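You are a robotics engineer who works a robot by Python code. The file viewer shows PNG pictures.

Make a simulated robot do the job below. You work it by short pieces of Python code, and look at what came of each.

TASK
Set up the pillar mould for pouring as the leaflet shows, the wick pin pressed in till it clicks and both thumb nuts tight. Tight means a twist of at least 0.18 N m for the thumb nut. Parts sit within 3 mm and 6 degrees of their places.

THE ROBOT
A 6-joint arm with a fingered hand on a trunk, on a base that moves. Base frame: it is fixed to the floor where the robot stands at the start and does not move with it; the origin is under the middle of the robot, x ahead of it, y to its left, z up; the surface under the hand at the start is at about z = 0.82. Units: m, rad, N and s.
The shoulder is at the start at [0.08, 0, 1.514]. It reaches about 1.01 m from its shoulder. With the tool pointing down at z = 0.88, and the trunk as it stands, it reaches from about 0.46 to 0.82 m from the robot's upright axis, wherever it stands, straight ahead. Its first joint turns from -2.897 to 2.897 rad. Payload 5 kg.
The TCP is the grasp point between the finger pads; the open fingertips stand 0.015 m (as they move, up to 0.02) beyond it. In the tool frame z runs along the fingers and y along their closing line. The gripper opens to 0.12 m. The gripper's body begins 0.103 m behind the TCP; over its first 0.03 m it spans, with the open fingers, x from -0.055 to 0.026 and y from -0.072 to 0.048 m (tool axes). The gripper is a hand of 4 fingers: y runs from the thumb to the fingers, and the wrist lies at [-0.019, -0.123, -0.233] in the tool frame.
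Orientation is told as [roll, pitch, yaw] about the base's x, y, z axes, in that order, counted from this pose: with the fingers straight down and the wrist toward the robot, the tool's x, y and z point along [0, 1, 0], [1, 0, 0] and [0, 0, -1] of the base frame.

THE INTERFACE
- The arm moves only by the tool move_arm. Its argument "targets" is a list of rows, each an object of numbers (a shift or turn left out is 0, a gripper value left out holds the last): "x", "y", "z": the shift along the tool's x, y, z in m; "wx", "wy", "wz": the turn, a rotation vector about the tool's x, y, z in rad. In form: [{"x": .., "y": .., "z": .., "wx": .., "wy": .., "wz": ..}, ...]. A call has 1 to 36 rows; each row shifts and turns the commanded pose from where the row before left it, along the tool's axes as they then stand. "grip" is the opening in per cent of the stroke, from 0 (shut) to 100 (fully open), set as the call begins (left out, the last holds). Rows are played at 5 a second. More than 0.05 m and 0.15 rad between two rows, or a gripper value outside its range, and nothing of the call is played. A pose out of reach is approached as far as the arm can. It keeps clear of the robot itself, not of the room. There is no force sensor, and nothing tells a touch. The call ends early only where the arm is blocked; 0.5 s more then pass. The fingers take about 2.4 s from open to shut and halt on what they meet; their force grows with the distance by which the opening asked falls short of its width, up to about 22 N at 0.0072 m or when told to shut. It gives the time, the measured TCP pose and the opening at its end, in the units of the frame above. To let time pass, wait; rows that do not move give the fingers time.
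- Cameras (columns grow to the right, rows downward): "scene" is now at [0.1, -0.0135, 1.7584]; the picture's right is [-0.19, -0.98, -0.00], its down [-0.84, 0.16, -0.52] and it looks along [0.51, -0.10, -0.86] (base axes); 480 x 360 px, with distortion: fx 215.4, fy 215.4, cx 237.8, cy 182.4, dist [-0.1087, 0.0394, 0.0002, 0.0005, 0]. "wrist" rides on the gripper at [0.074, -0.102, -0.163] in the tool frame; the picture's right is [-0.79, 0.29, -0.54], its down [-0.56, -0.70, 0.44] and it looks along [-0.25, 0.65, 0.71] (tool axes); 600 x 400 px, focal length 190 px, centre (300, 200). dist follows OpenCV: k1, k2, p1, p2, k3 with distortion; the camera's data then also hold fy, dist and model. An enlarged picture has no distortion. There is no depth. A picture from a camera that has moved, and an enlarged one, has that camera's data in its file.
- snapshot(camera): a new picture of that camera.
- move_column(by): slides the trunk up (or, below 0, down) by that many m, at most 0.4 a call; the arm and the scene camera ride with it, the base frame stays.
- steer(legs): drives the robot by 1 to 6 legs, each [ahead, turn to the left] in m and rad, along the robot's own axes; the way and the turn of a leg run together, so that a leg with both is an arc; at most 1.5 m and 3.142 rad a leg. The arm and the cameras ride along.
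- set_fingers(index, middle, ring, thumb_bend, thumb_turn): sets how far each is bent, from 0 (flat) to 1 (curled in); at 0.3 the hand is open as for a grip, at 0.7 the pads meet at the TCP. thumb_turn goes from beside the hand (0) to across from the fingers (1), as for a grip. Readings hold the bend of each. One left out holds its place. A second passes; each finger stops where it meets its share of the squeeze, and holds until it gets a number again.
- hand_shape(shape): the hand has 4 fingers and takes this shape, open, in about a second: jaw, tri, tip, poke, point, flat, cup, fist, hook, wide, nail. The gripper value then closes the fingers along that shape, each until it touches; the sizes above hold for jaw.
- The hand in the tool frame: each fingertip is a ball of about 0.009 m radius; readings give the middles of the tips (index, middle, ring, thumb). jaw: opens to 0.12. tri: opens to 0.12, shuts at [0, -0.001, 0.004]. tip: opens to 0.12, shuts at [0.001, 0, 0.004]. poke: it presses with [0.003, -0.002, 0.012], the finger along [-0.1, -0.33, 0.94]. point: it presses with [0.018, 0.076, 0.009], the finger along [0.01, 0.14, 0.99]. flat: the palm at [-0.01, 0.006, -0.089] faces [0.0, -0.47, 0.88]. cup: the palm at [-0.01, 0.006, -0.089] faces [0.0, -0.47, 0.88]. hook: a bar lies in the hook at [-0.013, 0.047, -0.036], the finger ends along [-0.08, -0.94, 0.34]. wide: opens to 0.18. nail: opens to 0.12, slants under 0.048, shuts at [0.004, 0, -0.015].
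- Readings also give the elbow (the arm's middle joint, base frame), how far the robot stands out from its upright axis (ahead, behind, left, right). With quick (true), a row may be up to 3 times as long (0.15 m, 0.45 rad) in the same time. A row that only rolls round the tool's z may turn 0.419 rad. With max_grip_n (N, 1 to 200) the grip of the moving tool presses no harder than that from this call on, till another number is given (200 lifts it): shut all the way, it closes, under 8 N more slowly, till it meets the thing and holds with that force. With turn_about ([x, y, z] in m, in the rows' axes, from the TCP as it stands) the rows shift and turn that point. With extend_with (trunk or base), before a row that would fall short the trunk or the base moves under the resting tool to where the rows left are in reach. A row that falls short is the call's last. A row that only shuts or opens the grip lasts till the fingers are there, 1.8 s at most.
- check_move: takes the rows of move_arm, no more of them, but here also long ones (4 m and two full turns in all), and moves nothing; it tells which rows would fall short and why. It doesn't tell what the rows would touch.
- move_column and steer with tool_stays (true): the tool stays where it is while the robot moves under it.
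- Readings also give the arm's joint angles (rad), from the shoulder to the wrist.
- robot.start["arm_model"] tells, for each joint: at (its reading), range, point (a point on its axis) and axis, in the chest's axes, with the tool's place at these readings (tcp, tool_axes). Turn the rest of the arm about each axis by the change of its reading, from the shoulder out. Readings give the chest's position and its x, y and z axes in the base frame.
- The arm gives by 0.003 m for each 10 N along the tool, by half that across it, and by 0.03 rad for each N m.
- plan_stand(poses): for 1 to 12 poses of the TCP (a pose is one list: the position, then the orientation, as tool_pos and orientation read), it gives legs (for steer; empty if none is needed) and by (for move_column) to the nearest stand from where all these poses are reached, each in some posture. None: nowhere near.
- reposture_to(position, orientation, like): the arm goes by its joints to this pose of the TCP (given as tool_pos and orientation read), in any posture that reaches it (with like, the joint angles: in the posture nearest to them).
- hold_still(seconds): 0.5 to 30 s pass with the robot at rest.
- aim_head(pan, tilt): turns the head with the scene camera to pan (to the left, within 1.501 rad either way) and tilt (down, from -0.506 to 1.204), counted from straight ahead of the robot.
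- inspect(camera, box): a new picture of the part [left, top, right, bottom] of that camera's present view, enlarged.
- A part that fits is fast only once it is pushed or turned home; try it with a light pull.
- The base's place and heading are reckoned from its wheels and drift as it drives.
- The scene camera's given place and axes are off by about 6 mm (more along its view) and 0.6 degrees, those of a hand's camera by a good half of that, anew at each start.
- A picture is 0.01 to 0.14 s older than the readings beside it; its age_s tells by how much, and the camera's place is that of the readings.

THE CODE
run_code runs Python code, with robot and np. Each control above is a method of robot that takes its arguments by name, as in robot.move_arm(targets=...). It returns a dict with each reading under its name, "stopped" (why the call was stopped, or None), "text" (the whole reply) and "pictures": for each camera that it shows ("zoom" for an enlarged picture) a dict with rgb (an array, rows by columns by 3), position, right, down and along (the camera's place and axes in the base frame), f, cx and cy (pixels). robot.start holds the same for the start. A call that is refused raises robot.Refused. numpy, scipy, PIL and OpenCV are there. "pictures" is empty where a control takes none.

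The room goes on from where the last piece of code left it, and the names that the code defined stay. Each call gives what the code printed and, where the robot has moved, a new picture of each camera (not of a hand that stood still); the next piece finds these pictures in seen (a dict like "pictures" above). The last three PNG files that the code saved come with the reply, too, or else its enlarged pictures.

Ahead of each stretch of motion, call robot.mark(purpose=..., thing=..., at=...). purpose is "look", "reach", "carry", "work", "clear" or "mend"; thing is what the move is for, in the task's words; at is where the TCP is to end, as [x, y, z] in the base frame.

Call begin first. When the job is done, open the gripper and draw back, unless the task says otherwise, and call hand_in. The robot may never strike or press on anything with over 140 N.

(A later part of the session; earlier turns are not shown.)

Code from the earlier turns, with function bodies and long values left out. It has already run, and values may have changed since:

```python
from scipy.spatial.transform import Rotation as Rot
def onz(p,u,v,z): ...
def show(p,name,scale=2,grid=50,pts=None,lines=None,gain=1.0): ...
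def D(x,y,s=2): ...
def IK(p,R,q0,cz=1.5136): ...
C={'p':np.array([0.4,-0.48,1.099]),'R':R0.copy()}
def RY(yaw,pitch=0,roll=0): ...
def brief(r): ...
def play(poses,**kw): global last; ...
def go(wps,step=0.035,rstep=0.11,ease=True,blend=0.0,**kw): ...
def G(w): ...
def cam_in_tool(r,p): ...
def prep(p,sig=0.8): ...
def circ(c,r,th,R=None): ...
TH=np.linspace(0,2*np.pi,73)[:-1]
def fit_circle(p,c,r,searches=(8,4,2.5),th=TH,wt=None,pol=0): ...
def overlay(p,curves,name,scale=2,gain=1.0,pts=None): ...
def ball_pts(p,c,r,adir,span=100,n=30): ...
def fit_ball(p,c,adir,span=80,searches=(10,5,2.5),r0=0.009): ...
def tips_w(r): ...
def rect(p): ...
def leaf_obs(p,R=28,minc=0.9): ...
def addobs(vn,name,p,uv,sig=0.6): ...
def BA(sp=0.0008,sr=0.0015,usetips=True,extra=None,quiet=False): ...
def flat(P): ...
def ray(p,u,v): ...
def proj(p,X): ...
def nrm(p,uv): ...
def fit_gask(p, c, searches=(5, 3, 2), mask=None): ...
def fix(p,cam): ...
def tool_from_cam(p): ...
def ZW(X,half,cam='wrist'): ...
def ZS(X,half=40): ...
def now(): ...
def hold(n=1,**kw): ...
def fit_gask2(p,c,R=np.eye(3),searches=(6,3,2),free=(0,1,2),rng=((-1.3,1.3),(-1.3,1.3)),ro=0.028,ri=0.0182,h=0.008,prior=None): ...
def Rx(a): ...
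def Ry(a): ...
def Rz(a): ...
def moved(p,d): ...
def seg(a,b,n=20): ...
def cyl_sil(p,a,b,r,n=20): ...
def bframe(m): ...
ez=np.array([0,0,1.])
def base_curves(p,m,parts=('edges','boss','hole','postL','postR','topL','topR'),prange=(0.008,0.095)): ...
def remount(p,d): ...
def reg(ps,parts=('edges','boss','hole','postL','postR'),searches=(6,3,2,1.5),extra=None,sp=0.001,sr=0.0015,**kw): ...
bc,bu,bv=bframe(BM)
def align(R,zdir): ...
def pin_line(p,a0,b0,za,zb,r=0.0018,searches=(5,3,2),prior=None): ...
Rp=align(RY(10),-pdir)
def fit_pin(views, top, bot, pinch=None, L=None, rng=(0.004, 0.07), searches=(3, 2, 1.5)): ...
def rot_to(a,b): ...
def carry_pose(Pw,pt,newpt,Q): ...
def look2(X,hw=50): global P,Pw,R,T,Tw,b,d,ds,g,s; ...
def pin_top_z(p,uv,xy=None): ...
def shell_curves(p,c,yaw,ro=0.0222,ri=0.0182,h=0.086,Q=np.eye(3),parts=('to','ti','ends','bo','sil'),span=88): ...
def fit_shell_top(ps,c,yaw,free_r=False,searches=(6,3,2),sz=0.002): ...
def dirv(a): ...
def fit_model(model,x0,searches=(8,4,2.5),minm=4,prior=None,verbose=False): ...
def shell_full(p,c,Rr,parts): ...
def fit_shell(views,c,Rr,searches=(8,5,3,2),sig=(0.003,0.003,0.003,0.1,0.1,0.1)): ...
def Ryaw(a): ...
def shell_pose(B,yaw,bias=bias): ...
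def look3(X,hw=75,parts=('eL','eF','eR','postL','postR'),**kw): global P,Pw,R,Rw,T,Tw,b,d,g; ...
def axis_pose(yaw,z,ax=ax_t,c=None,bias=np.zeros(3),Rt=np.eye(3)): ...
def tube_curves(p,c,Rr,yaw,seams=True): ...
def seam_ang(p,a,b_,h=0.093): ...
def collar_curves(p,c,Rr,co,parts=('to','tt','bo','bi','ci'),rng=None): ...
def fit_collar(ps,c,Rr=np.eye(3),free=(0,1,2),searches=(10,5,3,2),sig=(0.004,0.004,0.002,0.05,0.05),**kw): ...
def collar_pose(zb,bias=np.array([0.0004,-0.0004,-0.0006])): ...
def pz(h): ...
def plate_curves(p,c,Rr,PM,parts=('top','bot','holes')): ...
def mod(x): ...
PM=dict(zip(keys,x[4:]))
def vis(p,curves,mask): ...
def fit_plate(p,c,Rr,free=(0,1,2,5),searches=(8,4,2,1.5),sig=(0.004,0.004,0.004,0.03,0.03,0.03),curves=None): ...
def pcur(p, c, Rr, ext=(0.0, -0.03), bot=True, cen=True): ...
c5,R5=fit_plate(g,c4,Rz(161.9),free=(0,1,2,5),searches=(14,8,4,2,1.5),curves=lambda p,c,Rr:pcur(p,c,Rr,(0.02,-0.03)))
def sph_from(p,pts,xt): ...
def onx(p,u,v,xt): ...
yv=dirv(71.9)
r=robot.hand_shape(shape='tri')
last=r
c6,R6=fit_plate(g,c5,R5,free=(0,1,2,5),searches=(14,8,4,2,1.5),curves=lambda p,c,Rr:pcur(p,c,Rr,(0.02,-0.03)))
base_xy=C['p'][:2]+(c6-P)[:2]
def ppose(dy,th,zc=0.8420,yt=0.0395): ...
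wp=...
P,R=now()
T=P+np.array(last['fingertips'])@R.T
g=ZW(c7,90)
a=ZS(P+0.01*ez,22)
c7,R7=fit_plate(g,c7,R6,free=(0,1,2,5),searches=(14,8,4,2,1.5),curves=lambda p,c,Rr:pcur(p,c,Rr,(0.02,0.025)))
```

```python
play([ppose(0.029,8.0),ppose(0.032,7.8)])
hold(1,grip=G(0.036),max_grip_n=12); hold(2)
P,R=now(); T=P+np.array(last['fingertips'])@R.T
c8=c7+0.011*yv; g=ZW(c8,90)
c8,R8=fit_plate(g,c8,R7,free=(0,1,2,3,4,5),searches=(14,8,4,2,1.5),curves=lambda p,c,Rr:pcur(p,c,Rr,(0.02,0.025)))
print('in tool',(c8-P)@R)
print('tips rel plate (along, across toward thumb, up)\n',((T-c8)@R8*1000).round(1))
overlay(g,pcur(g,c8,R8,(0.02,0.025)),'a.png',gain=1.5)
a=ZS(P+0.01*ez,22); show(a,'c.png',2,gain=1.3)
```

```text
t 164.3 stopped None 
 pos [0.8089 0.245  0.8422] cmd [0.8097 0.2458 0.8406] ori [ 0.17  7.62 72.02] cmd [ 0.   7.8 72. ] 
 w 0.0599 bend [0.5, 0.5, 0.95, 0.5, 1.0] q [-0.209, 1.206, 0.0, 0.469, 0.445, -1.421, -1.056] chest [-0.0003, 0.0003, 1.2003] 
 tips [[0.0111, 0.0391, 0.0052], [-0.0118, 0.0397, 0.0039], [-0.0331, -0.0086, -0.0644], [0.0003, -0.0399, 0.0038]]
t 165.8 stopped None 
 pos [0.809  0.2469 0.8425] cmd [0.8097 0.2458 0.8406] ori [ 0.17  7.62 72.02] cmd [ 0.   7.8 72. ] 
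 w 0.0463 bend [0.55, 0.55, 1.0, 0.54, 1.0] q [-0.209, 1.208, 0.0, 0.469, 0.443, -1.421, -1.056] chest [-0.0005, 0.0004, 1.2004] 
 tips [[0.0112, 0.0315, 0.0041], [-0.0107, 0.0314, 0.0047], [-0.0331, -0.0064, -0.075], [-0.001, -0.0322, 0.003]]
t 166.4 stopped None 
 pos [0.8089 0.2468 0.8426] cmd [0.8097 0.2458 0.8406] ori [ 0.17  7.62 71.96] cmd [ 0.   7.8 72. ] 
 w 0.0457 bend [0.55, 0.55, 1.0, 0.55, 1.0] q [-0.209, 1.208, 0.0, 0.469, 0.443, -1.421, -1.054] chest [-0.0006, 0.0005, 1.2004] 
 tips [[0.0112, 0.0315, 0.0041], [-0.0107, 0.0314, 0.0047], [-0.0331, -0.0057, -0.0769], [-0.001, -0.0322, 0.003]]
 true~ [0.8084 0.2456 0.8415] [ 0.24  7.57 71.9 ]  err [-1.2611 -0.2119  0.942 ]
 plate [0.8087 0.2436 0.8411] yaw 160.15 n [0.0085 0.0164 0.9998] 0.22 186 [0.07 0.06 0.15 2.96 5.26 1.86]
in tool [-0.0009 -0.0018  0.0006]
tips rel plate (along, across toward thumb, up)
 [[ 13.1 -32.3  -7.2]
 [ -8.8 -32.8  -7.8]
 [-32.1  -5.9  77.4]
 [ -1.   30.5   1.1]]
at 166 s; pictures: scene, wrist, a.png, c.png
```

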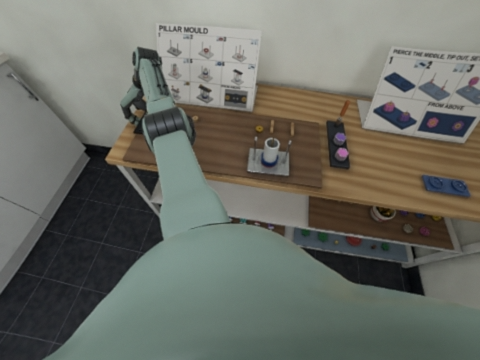

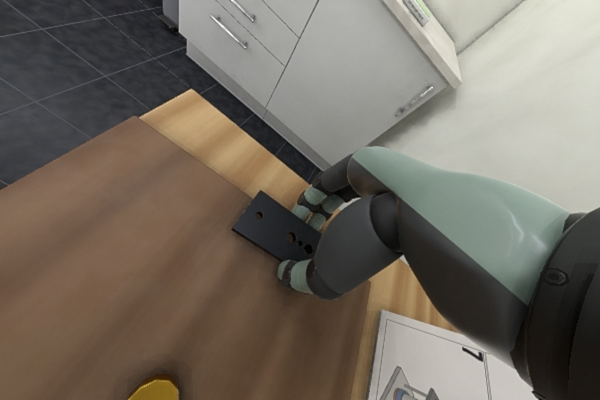

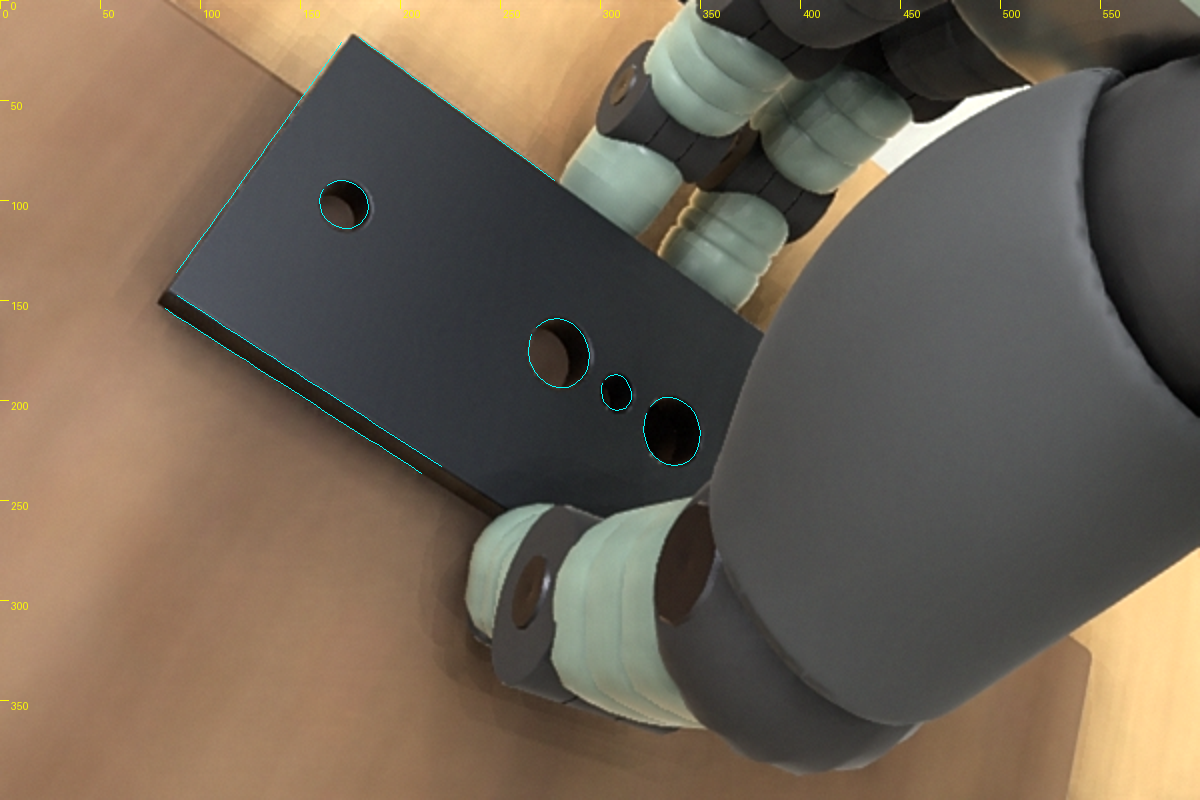

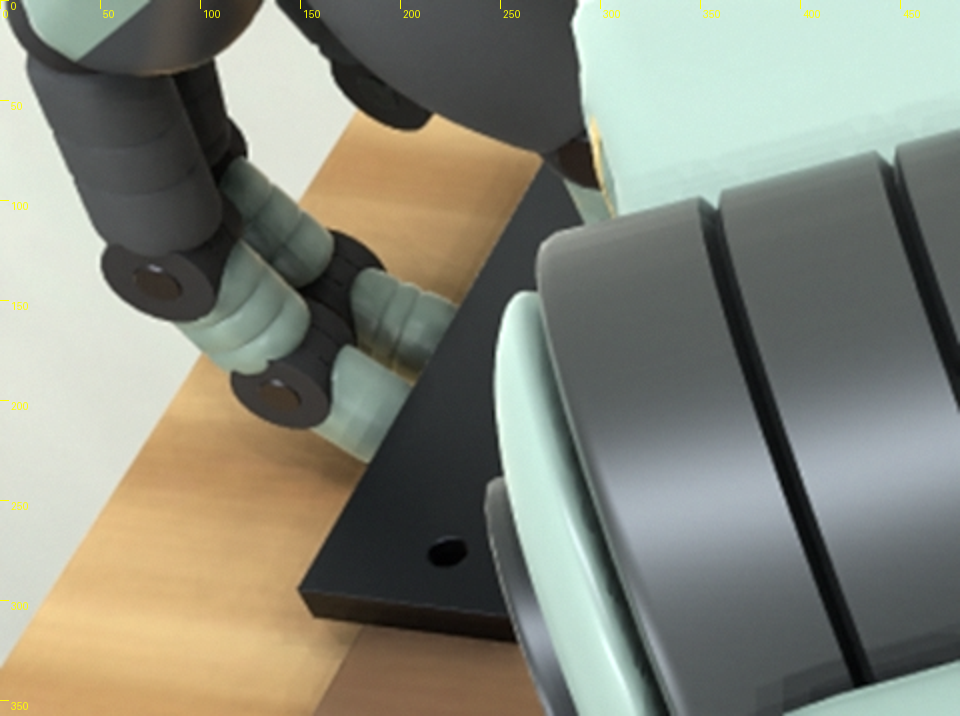

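```python
robot.mark(purpose='carry',thing='top plate',at=[bc[0],bc[1],0.95])
lp=(c8-P)@R; lR=R.T@R8
go([(C['p']+[0,0,0.015],C['R'])],step=0.006)
def plate_now(name='a.png'):
    global P,R,T,g,cp,Rp,lp,lR
    P,R=now(); T=P+np.array(last['fingertips'])@R.T; g=ZW(P+R@lp,90)
    cp,Rp=fit_plate(g,P+R@lp,R@lR,free=(0,1,2,3,4,5),searches=(12,8,4,2,1.5),curves=lambda p,c,Rr:pcur(p,c,Rr,(0.02,0.025)))
    print('in tool',((cp-P)@R*1000).round(2),'rot',np.degrees(Rot.from_matrix((R.T@Rp)@lR.T).as_rotvec()).round(2))
    print('tips rel plate\n',((T-cp)@Rp*1000).round(1)[[0,1,3]])
    overlay(g,pcur(g,cp,Rp,(0.02,0.025)),name,gain=1.5)
plate_now()
a=ZS(P+0.01*ez,22); show(a,'c.png',2,gain=1.3)
```

```text
t 167.7 stopped None 
 pos [0.8105 0.246  0.8555] cmd [0.8097 0.2458 0.8556] ori [ 0.17  7.62 72.02] cmd [ 0.   7.8 72. ] 
 w 0.036 bend [0.58, 0.58, 1.0, 0.58, 1.0] q [-0.209, 1.216, 0.0, 0.49, 0.443, -1.447, -1.044] chest [0.0, 0.0006, 1.2003] 
 tips [[0.012, 0.0265, 0.0044], [-0.0116, 0.0272, 0.0048], [-0.0327, -0.0052, -0.0779], [0.0002, -0.0276, 0.003]]
 true~ [0.8104 0.2449 0.8546] [ 0.23  7.63 71.94]  err [ 0.7038 -0.9394 -1.0247]
 plate [0.8081 0.2372 0.8628] yaw 161.01 n [0.0611 0.0484 0.9969] 0.69 63 [0.12 0.1  0.25 8.43 8.73 3.26]
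in tool [-0.28 -9.08 -7.07] rot [ 2.6   2.21 -1.17]
tips rel plate
 [[ 12.2 -34.6 -14.3]
 [-11.4 -35.5 -13.9]
 [ -0.1  19.2  -8.8]]
at 168 s; pictures: scene, wrist, a.png, c.png
```

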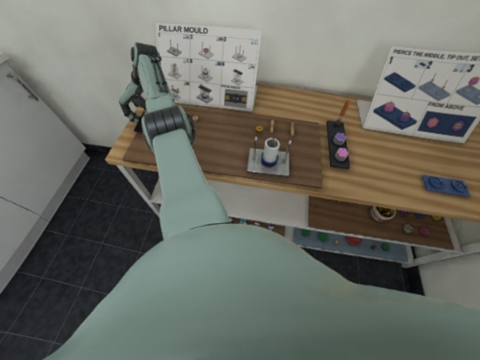

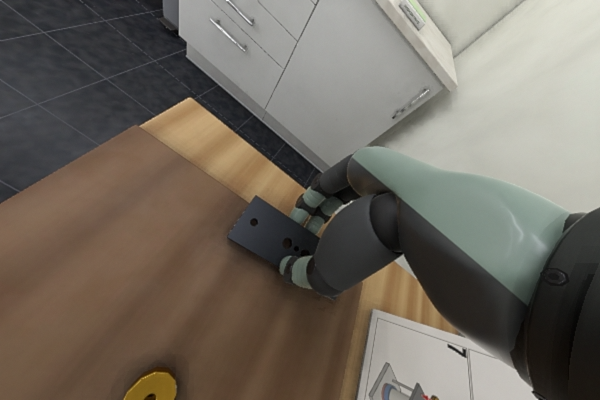

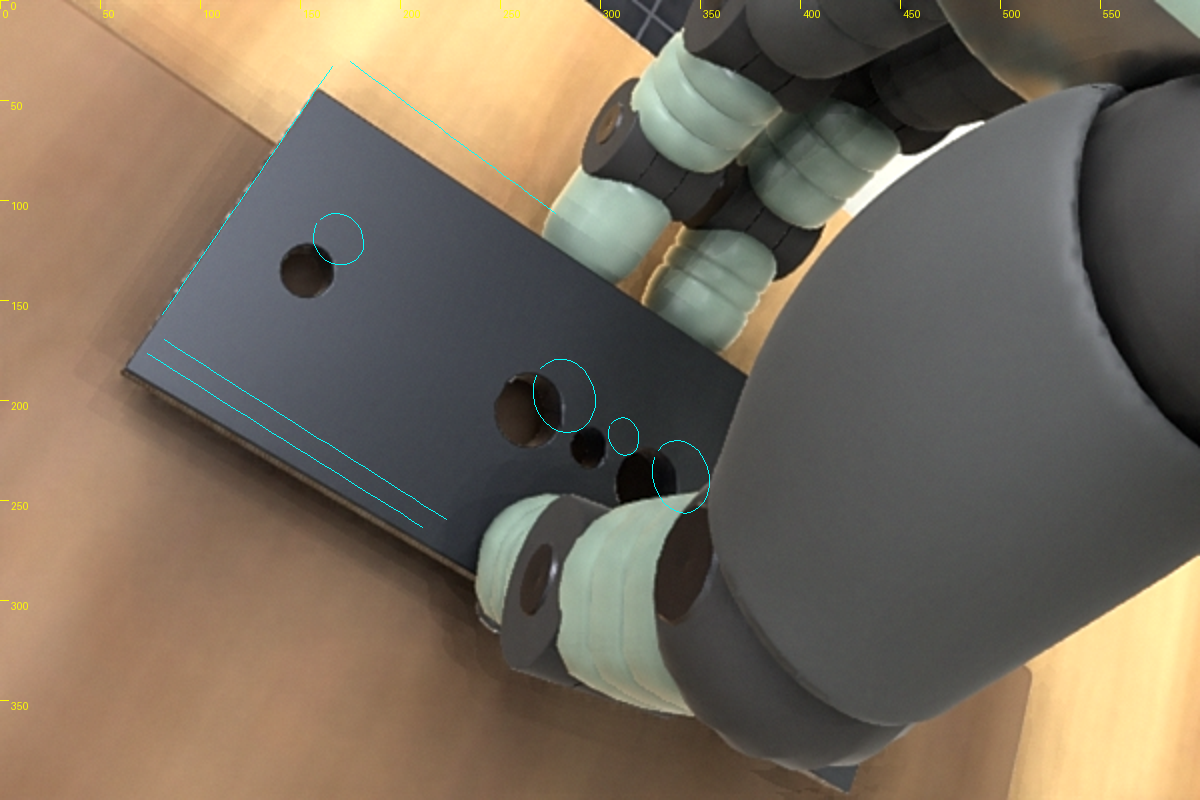

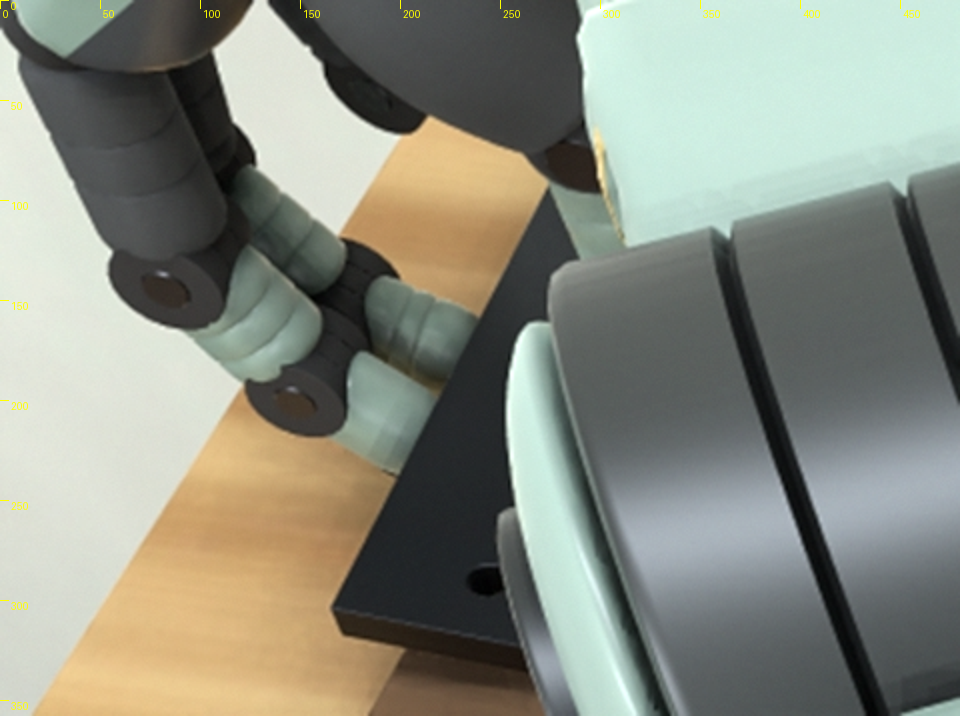

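```python
robot.mark(purpose='mend',thing='top plate',at=list(C['p']-[0,0,0.014]))
r=robot.set_fingers(thumb_bend=0.46); last=r; brief(r)
go([(C['p']-[0,0,0.0135],C['R'])],step=0.006)
P,R=now(); T=P+np.array(last['fingertips'])@R.T
c9=c8-0.005*yv; g=ZW(c9,90)
c9,R9=fit_plate(g,c9,Rz(161),free=(0,1,2,3,4,5),searches=(20,14,8,4,2,1.5),curves=lambda p,c,Rr:pcur(p,c,Rr,(0.02,0.025)))
print('tips rel plate\n',((T-c9)@R9*1000).round(1)[[0,1,3]])
overlay(g,pcur(g,c9,R9,(0.02,0.025)),'a.png',gain=1.5)
```

```text
t 168.6 stopped None 
 pos [0.8101 0.2462 0.8561] cmd [0.8097 0.2458 0.8556] ori [ 0.17  7.62 72.02] cmd [ 0.   7.8 72. ] 
 w 0.0595 bend [0.59, 0.59, 1.0, 0.48, 1.0] q [-0.209, 1.216, 0.0, 0.49, 0.443, -1.449, -1.042] chest [-0.0004, 0.0005, 1.2003] 
 tips [[0.0121, 0.0274, 0.0046], [-0.0116, 0.0266, 0.0043], [-0.0327, -0.0052, -0.0779], [-0.0038, -0.0459, 0.0033]]
t 169.8 stopped None 
 pos [0.8114 0.2454 0.8424] cmd [0.8097 0.2458 0.8421] ori [ 0.17  7.62 72.02] cmd [ 0.   7.8 72. ] 
 w 0.0597 bend [0.59, 0.59, 1.0, 0.48, 1.0] q [-0.209, 1.216, 0.0, 0.454, 0.447, -1.414, -1.059] chest [-0.0004, 0.0005, 1.2003] 
 tips [[0.0121, 0.0274, 0.0046], [-0.0112, 0.0273, 0.0046], [-0.0327, -0.0052, -0.0779], [-0.0038, -0.0459, 0.0033]]
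 true~ [0.81   0.2442 0.8414] [ 0.33  7.59 71.92]  err [ 0.3544 -1.6834 -0.7016]
 plate [0.8082 0.2353 0.8408] yaw 161.39 n [0.0144 0.0257 0.9996] 0.21 186 [0.06 0.05 0.14 3.02 4.78 1.53]
tips rel plate
 [[ 13.4 -35.7  -6.6]
 [ -9.9 -35.8  -6.5]
 [ -3.1  37.    2.3]]
at 170 s; pictures: scene, wrist, a.png
```

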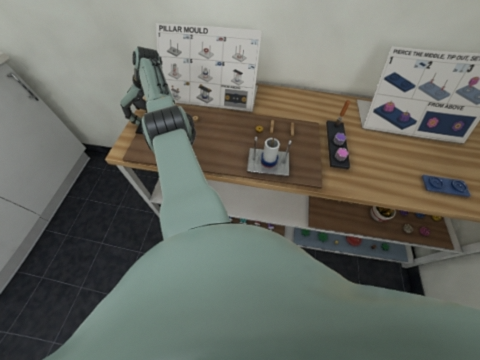

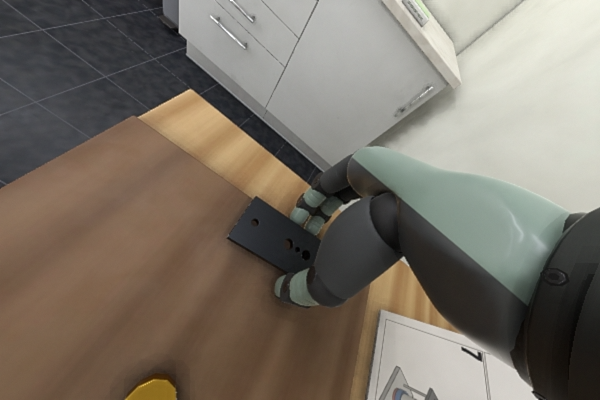

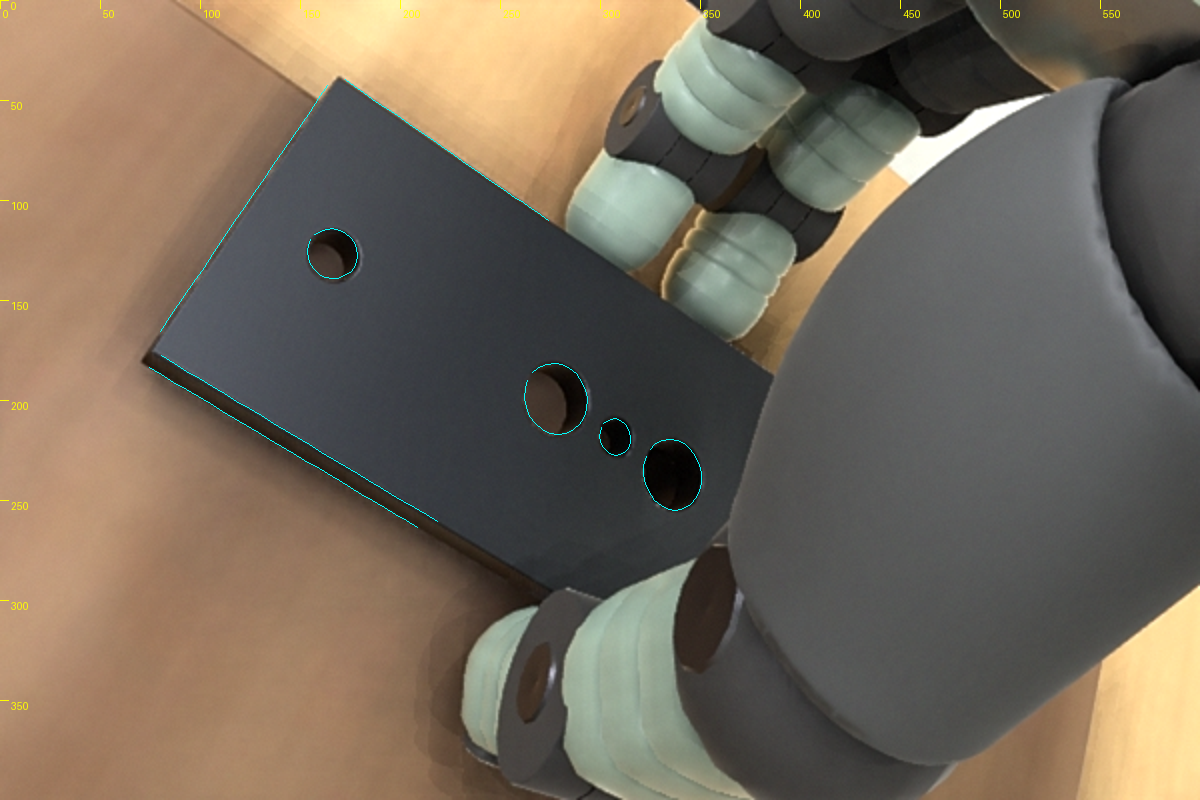

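```python
c9,R9=fit_plate(g,c9,Rz(161.4),free=(0,1,2,5),searches=(4,2,1.5),curves=lambda p,c,Rr:pcur(p,c,Rr,(0.02,0.025)))
w=fix(robot.snapshot(camera='wrist')['pictures']['wrist'],'wrist')
zm=c9[2]-0.0076
E=[onz(g,*D(*uv),zm) for uv in ((178,2),(250,51),(317,98))]
e1=onz(w,137,116,zm); print(np.array(E),e1)
ed=E[2]-e1; ed/=np.linalg.norm(ed); print('edge yaw',np.degrees(np.arctan2(ed[1],ed[0])))
nE=np.array([-ed[1],ed[0],0]); E0=E[2]; print('n',nE,'d_in',(E0-c9)@nE,'hand',(P-E0)@nE,((P-c9)@R9*1000))
qq=np.array(last['joint angles'])
for ps in (72,50,30,10,-12):
    qq,e=IK(np.r_[c9[:2]+0.022*dirv(ps+90)[:2],0.843],RY(ps,3),qq,1.2); print(ps,qq.round(2),round(e*1000,1))
```

```text
plate [0.8087 0.2355 0.8398] yaw 161.43 n [0. 0. 1.] 0.37 186 [0.06 0.05 0.12 0.85]
[[0.73   0.2869 0.8322]
 [0.7421 0.2828 0.8322]
 [0.7537 0.2786 0.8322]] [0.637  0.3215 0.8322]
edge yaw -20.184889645078655
n [0.3451 0.9386 0.    ] d_in 0.021541580898846363 hand -0.0129217612989036 [ 1.511  -8.666   1.5967]
72 [-0.19  1.02  0.    0.84  0.51 -1.55 -1.  ] 0.0
50 [-0.23  0.91  0.    1.07  0.34 -1.49 -0.59] 0.0
30 [-0.28  0.87  0.    1.16  0.14 -1.45 -0.22] 0.0
10 [-0.34  0.87  0.    1.17 -0.09 -1.44  0.15] 0.0
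-12 [-0.4   0.92  0.    1.06 -0.33 -1.48  0.55] 0.0
at 170 s; pictures: none, as the robot has not moved
```

```python
off=(C['p']-P); off[2]=0
def hp(cen,psi,th,zc=0.8425,s=0.022,yt=0.0345):
    t=np.radians(th); p=cen+s*dirv(psi+90)+off*0.6; p[2]=zc-yt*np.sin(t)+0.004*np.cos(t); return (p,RY(psi,th))
robot.mark(purpose='mend',thing='top plate',at=list(hp(c9,-12,4)[0]))
p1=hp(c9,71.4,4)
hold(1,grip=G(0.066),max_grip_n=12)
go([p1],step=0.012)
hold(1,grip=G(0.040),max_grip_n=4); hold(1)
P,R=now(); T=P+np.array(last['fingertips'])@R.T
g=ZW(c9+0.02*R9[:,0],90)
pc2=lambda p,c,Rr:pcur(p,c,Rr,(0.042,0.047),cen=False)+[circ(c+PM['sp']*Rr[:,0],PM['rp'],TH[::3],Rr)]
c10,R10=fit_plate(g,c9,R9,free=(0,1,2,5),searches=(14,8,4,2,1.5),curves=pc2)
print('tips rel plate\n',((T-c10)@R10*1000).round(1)[[0,1,3]])
overlay(g,pc2(g,c10,R10),'a.png',gain=1.5)
```

```text
t 170.7 stopped None 
 pos [0.8114 0.2452 0.8423] cmd [0.8097 0.2458 0.8421] ori [ 0.17  7.62 72.02] cmd [ 0.   7.8 72. ] 
 w 0.0644 bend [0.48, 0.48, 0.95, 0.49, 1.0] q [-0.209, 1.215, 0.0, 0.454, 0.445, -1.414, -1.059] chest [-0.0004, 0.0005, 1.2003] 
 tips [[0.011, 0.0414, 0.0054], [-0.0119, 0.0404, 0.0043], [-0.0331, -0.0082, -0.0652], [-0.0011, -0.0429, 0.003]]
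t 171.9 stopped None 
 pos [0.7882 0.2435 0.844 ] cmd [0.7876 0.2435 0.8441] ori [ 0.06  4.01 71.56] cmd [ 0.   4.  71.4] 
 w 0.0651 bend [0.48, 0.48, 0.95, 0.48, 1.0] q [-0.195, 1.033, 0.0, 0.827, 0.494, -1.553, -0.984] chest [-0.0003, 0.0005, 1.2003] 
 tips [[0.011, 0.0414, 0.0054], [-0.0119, 0.0404, 0.0043], [-0.0331, -0.0082, -0.0652], [-0.0011, -0.0429, 0.003]]
t 173.2 stopped None 
 pos [0.7881 0.2435 0.8443] cmd [0.7876 0.2435 0.8441] ori [ 0.06  4.07 71.56] cmd [ 0.   4.  71.4] 
 w 0.0466 bend [0.55, 0.55, 0.98, 0.53, 1.0] q [-0.195, 1.035, 0.0, 0.824, 0.492, -1.553, -0.984] chest [-0.0004, 0.0005, 1.2003] 
 tips [[0.0113, 0.0311, 0.0049], [-0.0123, 0.0308, 0.0038], [-0.033, -0.0085, -0.0698], [0.0009, -0.0334, 0.0024]]
t 173.5 stopped None 
 pos [0.7872 0.2445 0.8452] cmd [0.7876 0.2435 0.8441] ori [ 0.06  4.07 71.56] cmd [ 0.   4.  71.4] 
 w 0.0456 bend [0.56, 0.55, 0.99, 0.54, 1.0] q [-0.195, 1.035, 0.0, 0.824, 0.492, -1.553, -0.984] chest [-0.0005, 0.0005, 1.2004] 
 tips [[0.0113, 0.0311, 0.0049], [-0.0123, 0.0308, 0.0038], [-0.033, -0.0078, -0.0732], [-0.0005, -0.034, 0.0039]]
 true~ [0.7874 0.2417 0.844 ] [ 0.23  4.11 71.47]  err [-0.2556 -1.765  -0.0378]
 plate [0.8075 0.2328 0.841 ] yaw 162.66 n [0. 0. 1.] 0.21 138 [0.06 0.08 0.14 1.41]
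tips rel plate
 [[ 32.6 -33.4  -4. ]
 [  9.  -32.7  -3. ]
 [ 22.1  31.7   1.6]]
at 174 s; pictures: scene, wrist, a.png
```

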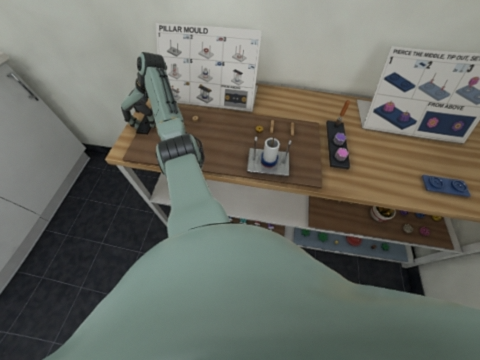

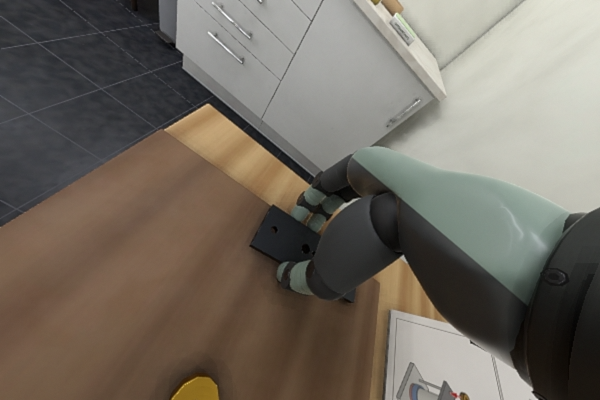

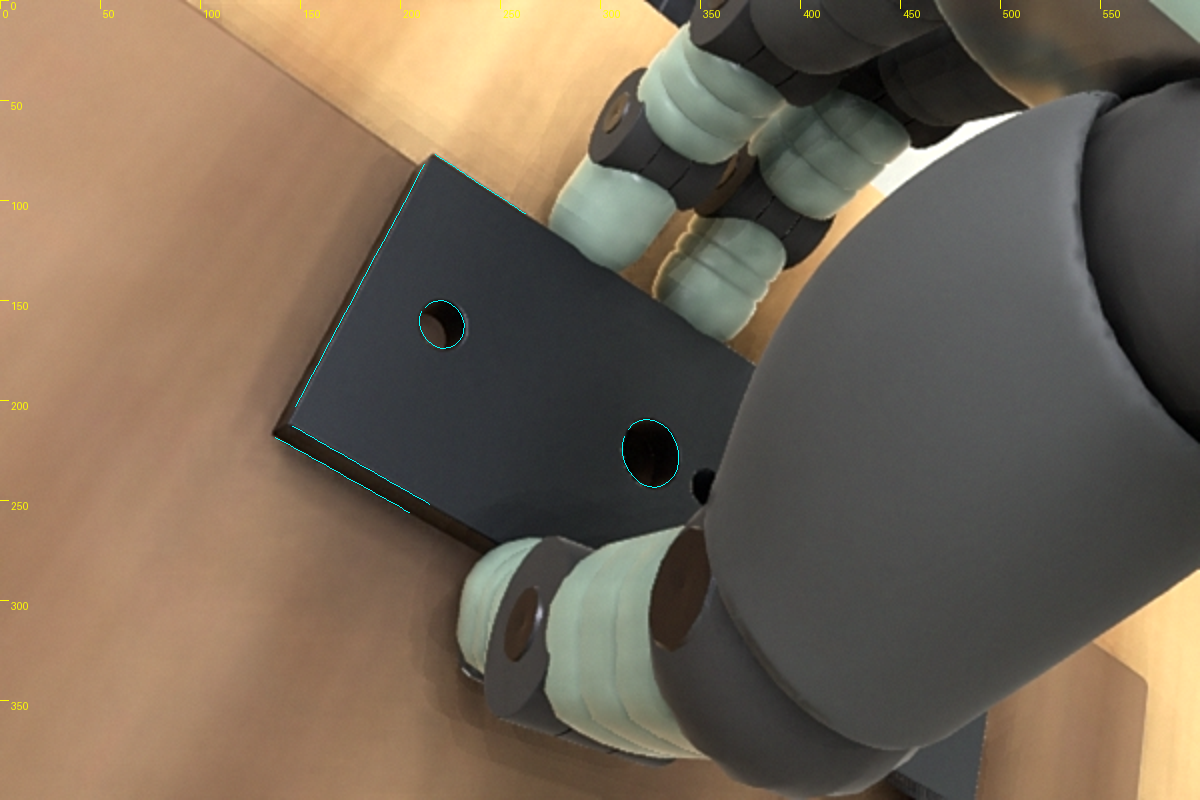

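```python
zm=c10[2]-0.0076
Ee=onz(g,*D(400,148),zm); din0=(Ee-c10)@nE; print('d_in',din0)
P0,Rc0=C['p'].copy(),C['R'].copy(); piv=c10+(P0-P); piv[2]=P0[2]
poses=[]
N=18
for k in range(1,N+1):
    u=k/N; u=u*u*(3-2*u)*0.6+0.4*u
    ph=84.3*u; din=np.interp(ph,[0,5,30,50,65,84.3],[din0,0.0215,0.020,0.016,0.012,0.008])
    Q=Rz(-ph); poses.append((piv+(din0-din)*nE+Q@(P0-piv),Q@Rc0))
lp=(c10-P)@R; lR=R.T@R10
play(poses)
P,R=now(); T=P+np.array(last['fingertips'])@R.T
g=ZW(P+R@lp+0.02*R[:,0],100)
c11,R11=fit_plate(g,P+R@lp,R@lR,free=(0,1,2,3,4,5),searches=(14,8,4,2,1.5),curves=pc2)
print('tips rel plate\n',((T-c11)@R11*1000).round(1)[[0,1,3]])
overlay(g,pc2(g,c11,R11),'a.png',gain=1.5)
a=ZS(P+0.01*ez,25); show(a,'c.png',2,gain=1.3)
```

```text
d_in 0.023377917217278634
t 177.8 stopped None 
 pos [0.8198 0.2708 0.8459] cmd [0.8199 0.2699 0.8441] ori [  0.34   4.01 -12.66] cmd [  0.    4.  -12.9] 
 w 0.0453 bend [0.56, 0.56, 1.0, 0.54, 1.0] q [-0.408, 0.969, 0.0, 0.967, -0.323, -1.457, 0.59] chest [0.0002, 0.0009, 1.2004] 
 tips [[0.0117, 0.0312, 0.0035], [-0.0108, 0.0308, 0.004], [-0.0328, -0.0075, -0.0736], [-0.0005, -0.034, 0.0039]]
 true~ [0.8214 0.2722 0.8461] [  0.41   3.98 -12.76]  err [1.424  2.2368 2.0639]
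 plate [0.8143 0.2506 0.8422] yaw 79.55 n [0.0056 0.006  0.9998] 0.2 125 [0.15 0.14 0.27 5.88 4.99 2.16]
tips rel plate
 [[ 33.  -34.4  -1.3]
 [ 10.6 -33.   -2.1]
 [ 23.4  31.2   2.4]]
at 178 s; pictures: scene, wrist, a.png, c.png
```

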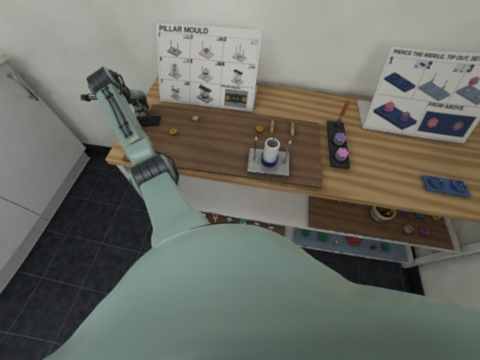

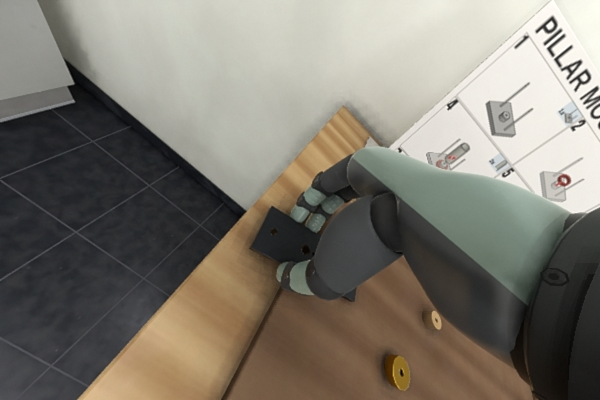

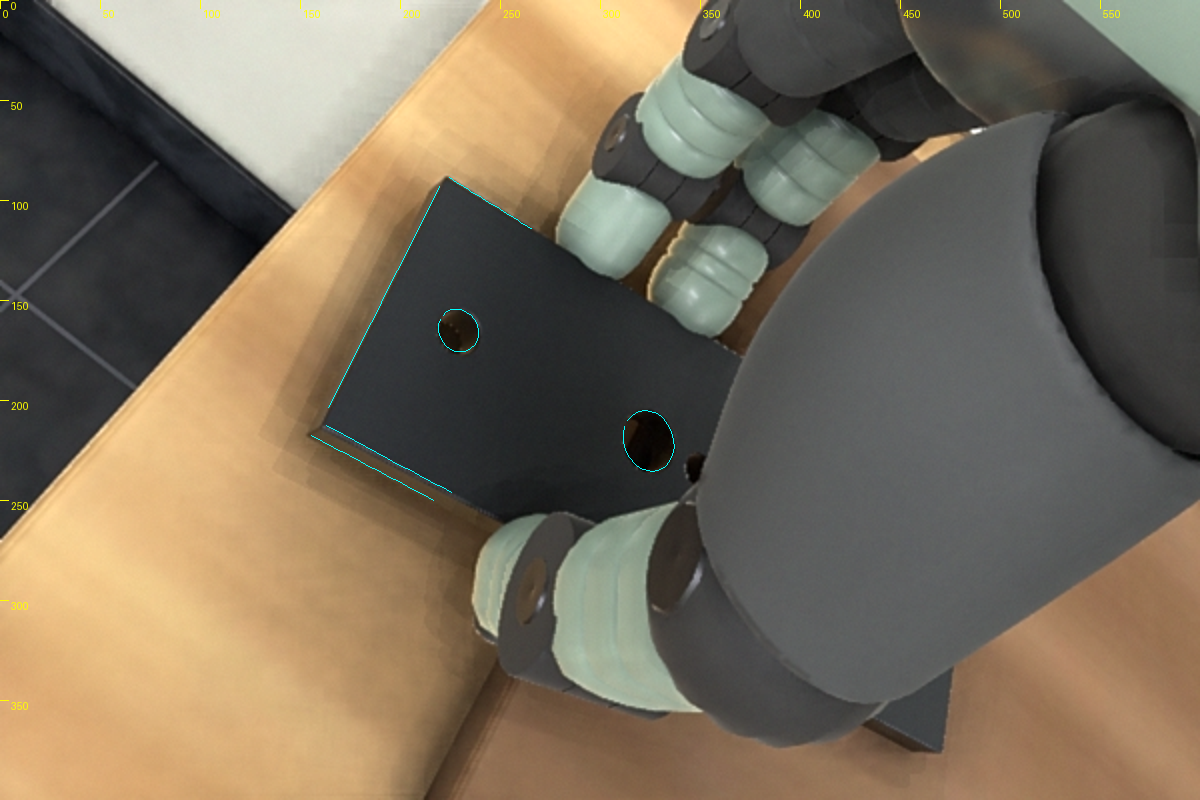

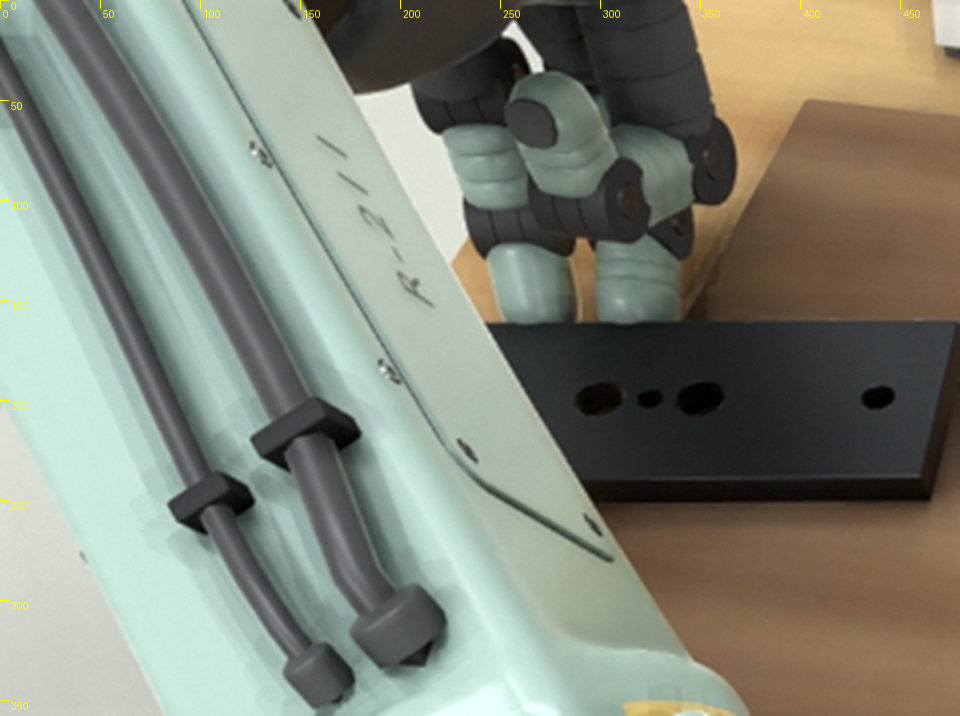

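```python
c11,R11=fit_plate(g,c11,Rz(79.5),free=(0,1,2,5),searches=(4,2,1.5),curves=pc2)
zm=c11[2]-0.0076
for uv in ((515,680),(455,790)):
    Ee=onz(g,*D(*uv),zm); print('d_in',(Ee-c11)@nE*1000,'tips beyond',((T-Ee)@nE*1000).round(1)[[0,1,3]])
print('tips rel plate\n',((T-c11)@R11*1000).round(1)[[0,1,3]])
z=ZW(Ee+[0.01,0,0],30); show(z,'a.png',2,gain=1.4,lines=[proj(z,seg(Ee-0.03*ed,Ee+0.05*ed,5)),proj(z,seg(Ee-0.03*ed,Ee+0.05*ed,5)-0.012*ez)])
```

```text
plate [0.8145 0.2506 0.8419] yaw 79.84 n [0. 0. 1.] 0.26 132 [0.11 0.07 0.18 1.56]
d_in 9.824473055968626 tips beyond [28.4  6.   7.9]
d_in 10.349989366137615 tips beyond [27.9  5.5  7.4]
tips rel plate
 [[ 32.8 -34.3  -1.3]
 [ 10.3 -32.8  -2. ]
 [ 23.5  31.3   2.7]]
at 178 s; pictures: a.png
```

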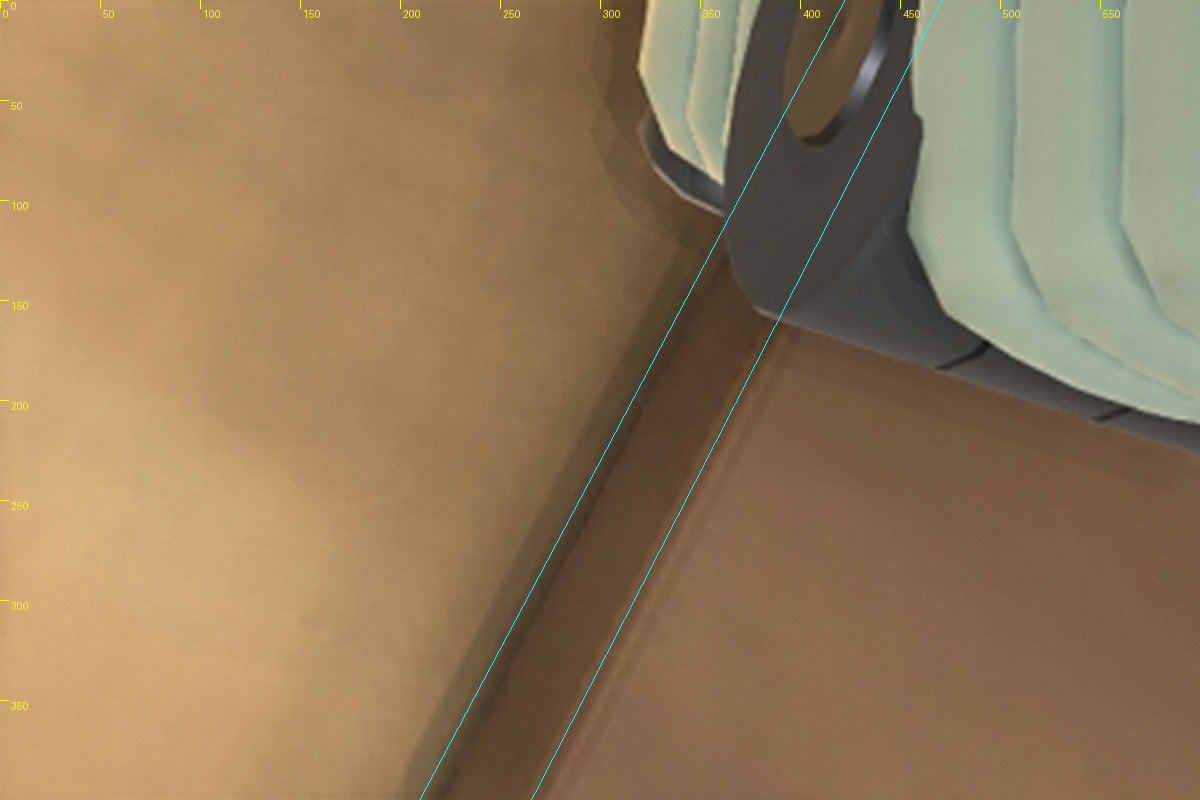

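```python
go([(C['p']+0.0036*nE,C['R'])])
hold(1,grip=G(0.055),max_grip_n=12)
go([(C['p']+[0,0,-0.0052],RY(-11.2,0.6))],step=0.004)
P,R=now(); T=P+np.array(last['fingertips'])@R.T
g=ZW(c11+0.02*R[:,0],100)
c12,R12=fit_plate(g,c11+0.0036*nE,R11,free=(0,1,2,3,4,5),searches=(14,8,4,2,1.5),curves=pc2)
print('tips rel plate\n',((T-c12)@R12*1000).round(1)[[0,1,3]])
overlay(g,pc2(g,c12,R12),'a.png',gain=1.5)
a=ZS(P+0.01*ez,25); show(a,'c.png',2,gain=1.3)
```

```text
t 178.2 stopped None 
 pos [0.8196 0.2716 0.8455] cmd [0.8212 0.2733 0.8441] ori [  0.23   4.3  -12.78] cmd [ -0.    4.  -12.9] 
 w 0.0453 bend [0.56, 0.56, 1.0, 0.54, 1.0] q [-0.41, 0.979, 0.0, 0.944, -0.326, -1.45, 0.597] chest [-0.0012, -0.0004, 1.2] 
 tips [[0.0117, 0.0312, 0.0035], [-0.0119, 0.031, 0.004], [-0.0328, -0.0075, -0.0736], [-0.0003, -0.0354, 0.0046]]
t 179.7 stopped None 
 pos [0.8201 0.2735 0.8451] cmd [0.8212 0.2733 0.8441] ori [  0.23   4.24 -12.78] cmd [ -0.    4.  -12.9] 
 w 0.0544 bend [0.52, 0.52, 0.96, 0.52, 1.0] q [-0.412, 0.977, 0.0, 0.946, -0.328, -1.45, 0.597] chest [-0.0009, -0.0002, 1.1999] 
 tips [[0.0125, 0.0353, 0.0047], [-0.0121, 0.0369, 0.0046], [-0.0329, -0.0083, -0.0671], [0.0, -0.0381, 0.0039]]
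t 180.5 stopped None 
 pos [0.8212 0.2729 0.8406] cmd [0.8212 0.2733 0.8389] ori [  0.23   0.92 -11.46] cmd [ -0.    0.6 -11.2] 
 w 0.0544 bend [0.52, 0.52, 0.95, 0.52, 1.0] q [-0.421, 0.925, 0.0, 1.019, -0.351, -1.417, 0.581] chest [-0.0009, -0.0002, 1.2] 
 tips [[0.0125, 0.0353, 0.0047], [-0.0121, 0.0369, 0.0046], [-0.0329, -0.0068, -0.0657], [0.0, -0.0381, 0.0039]]
 true~ [0.8218 0.2735 0.8396] [  0.33   0.76 -11.39]  err [0.6343 0.1899 0.7645]
 plate [0.8146 0.2505 0.8406] yaw 80.02 n [ 0.0245 -0.0048  0.9997] 0.2 131 [0.19 0.15 0.29 5.09 4.18 2.31]
tips rel plate
 [[ 35.5 -38.8  -5.1]
 [ 10.9 -39.8  -5.1]
 [ 24.8  34.9  -5.2]]
at 181 s; pictures: scene, wrist, a.png, c.png
```

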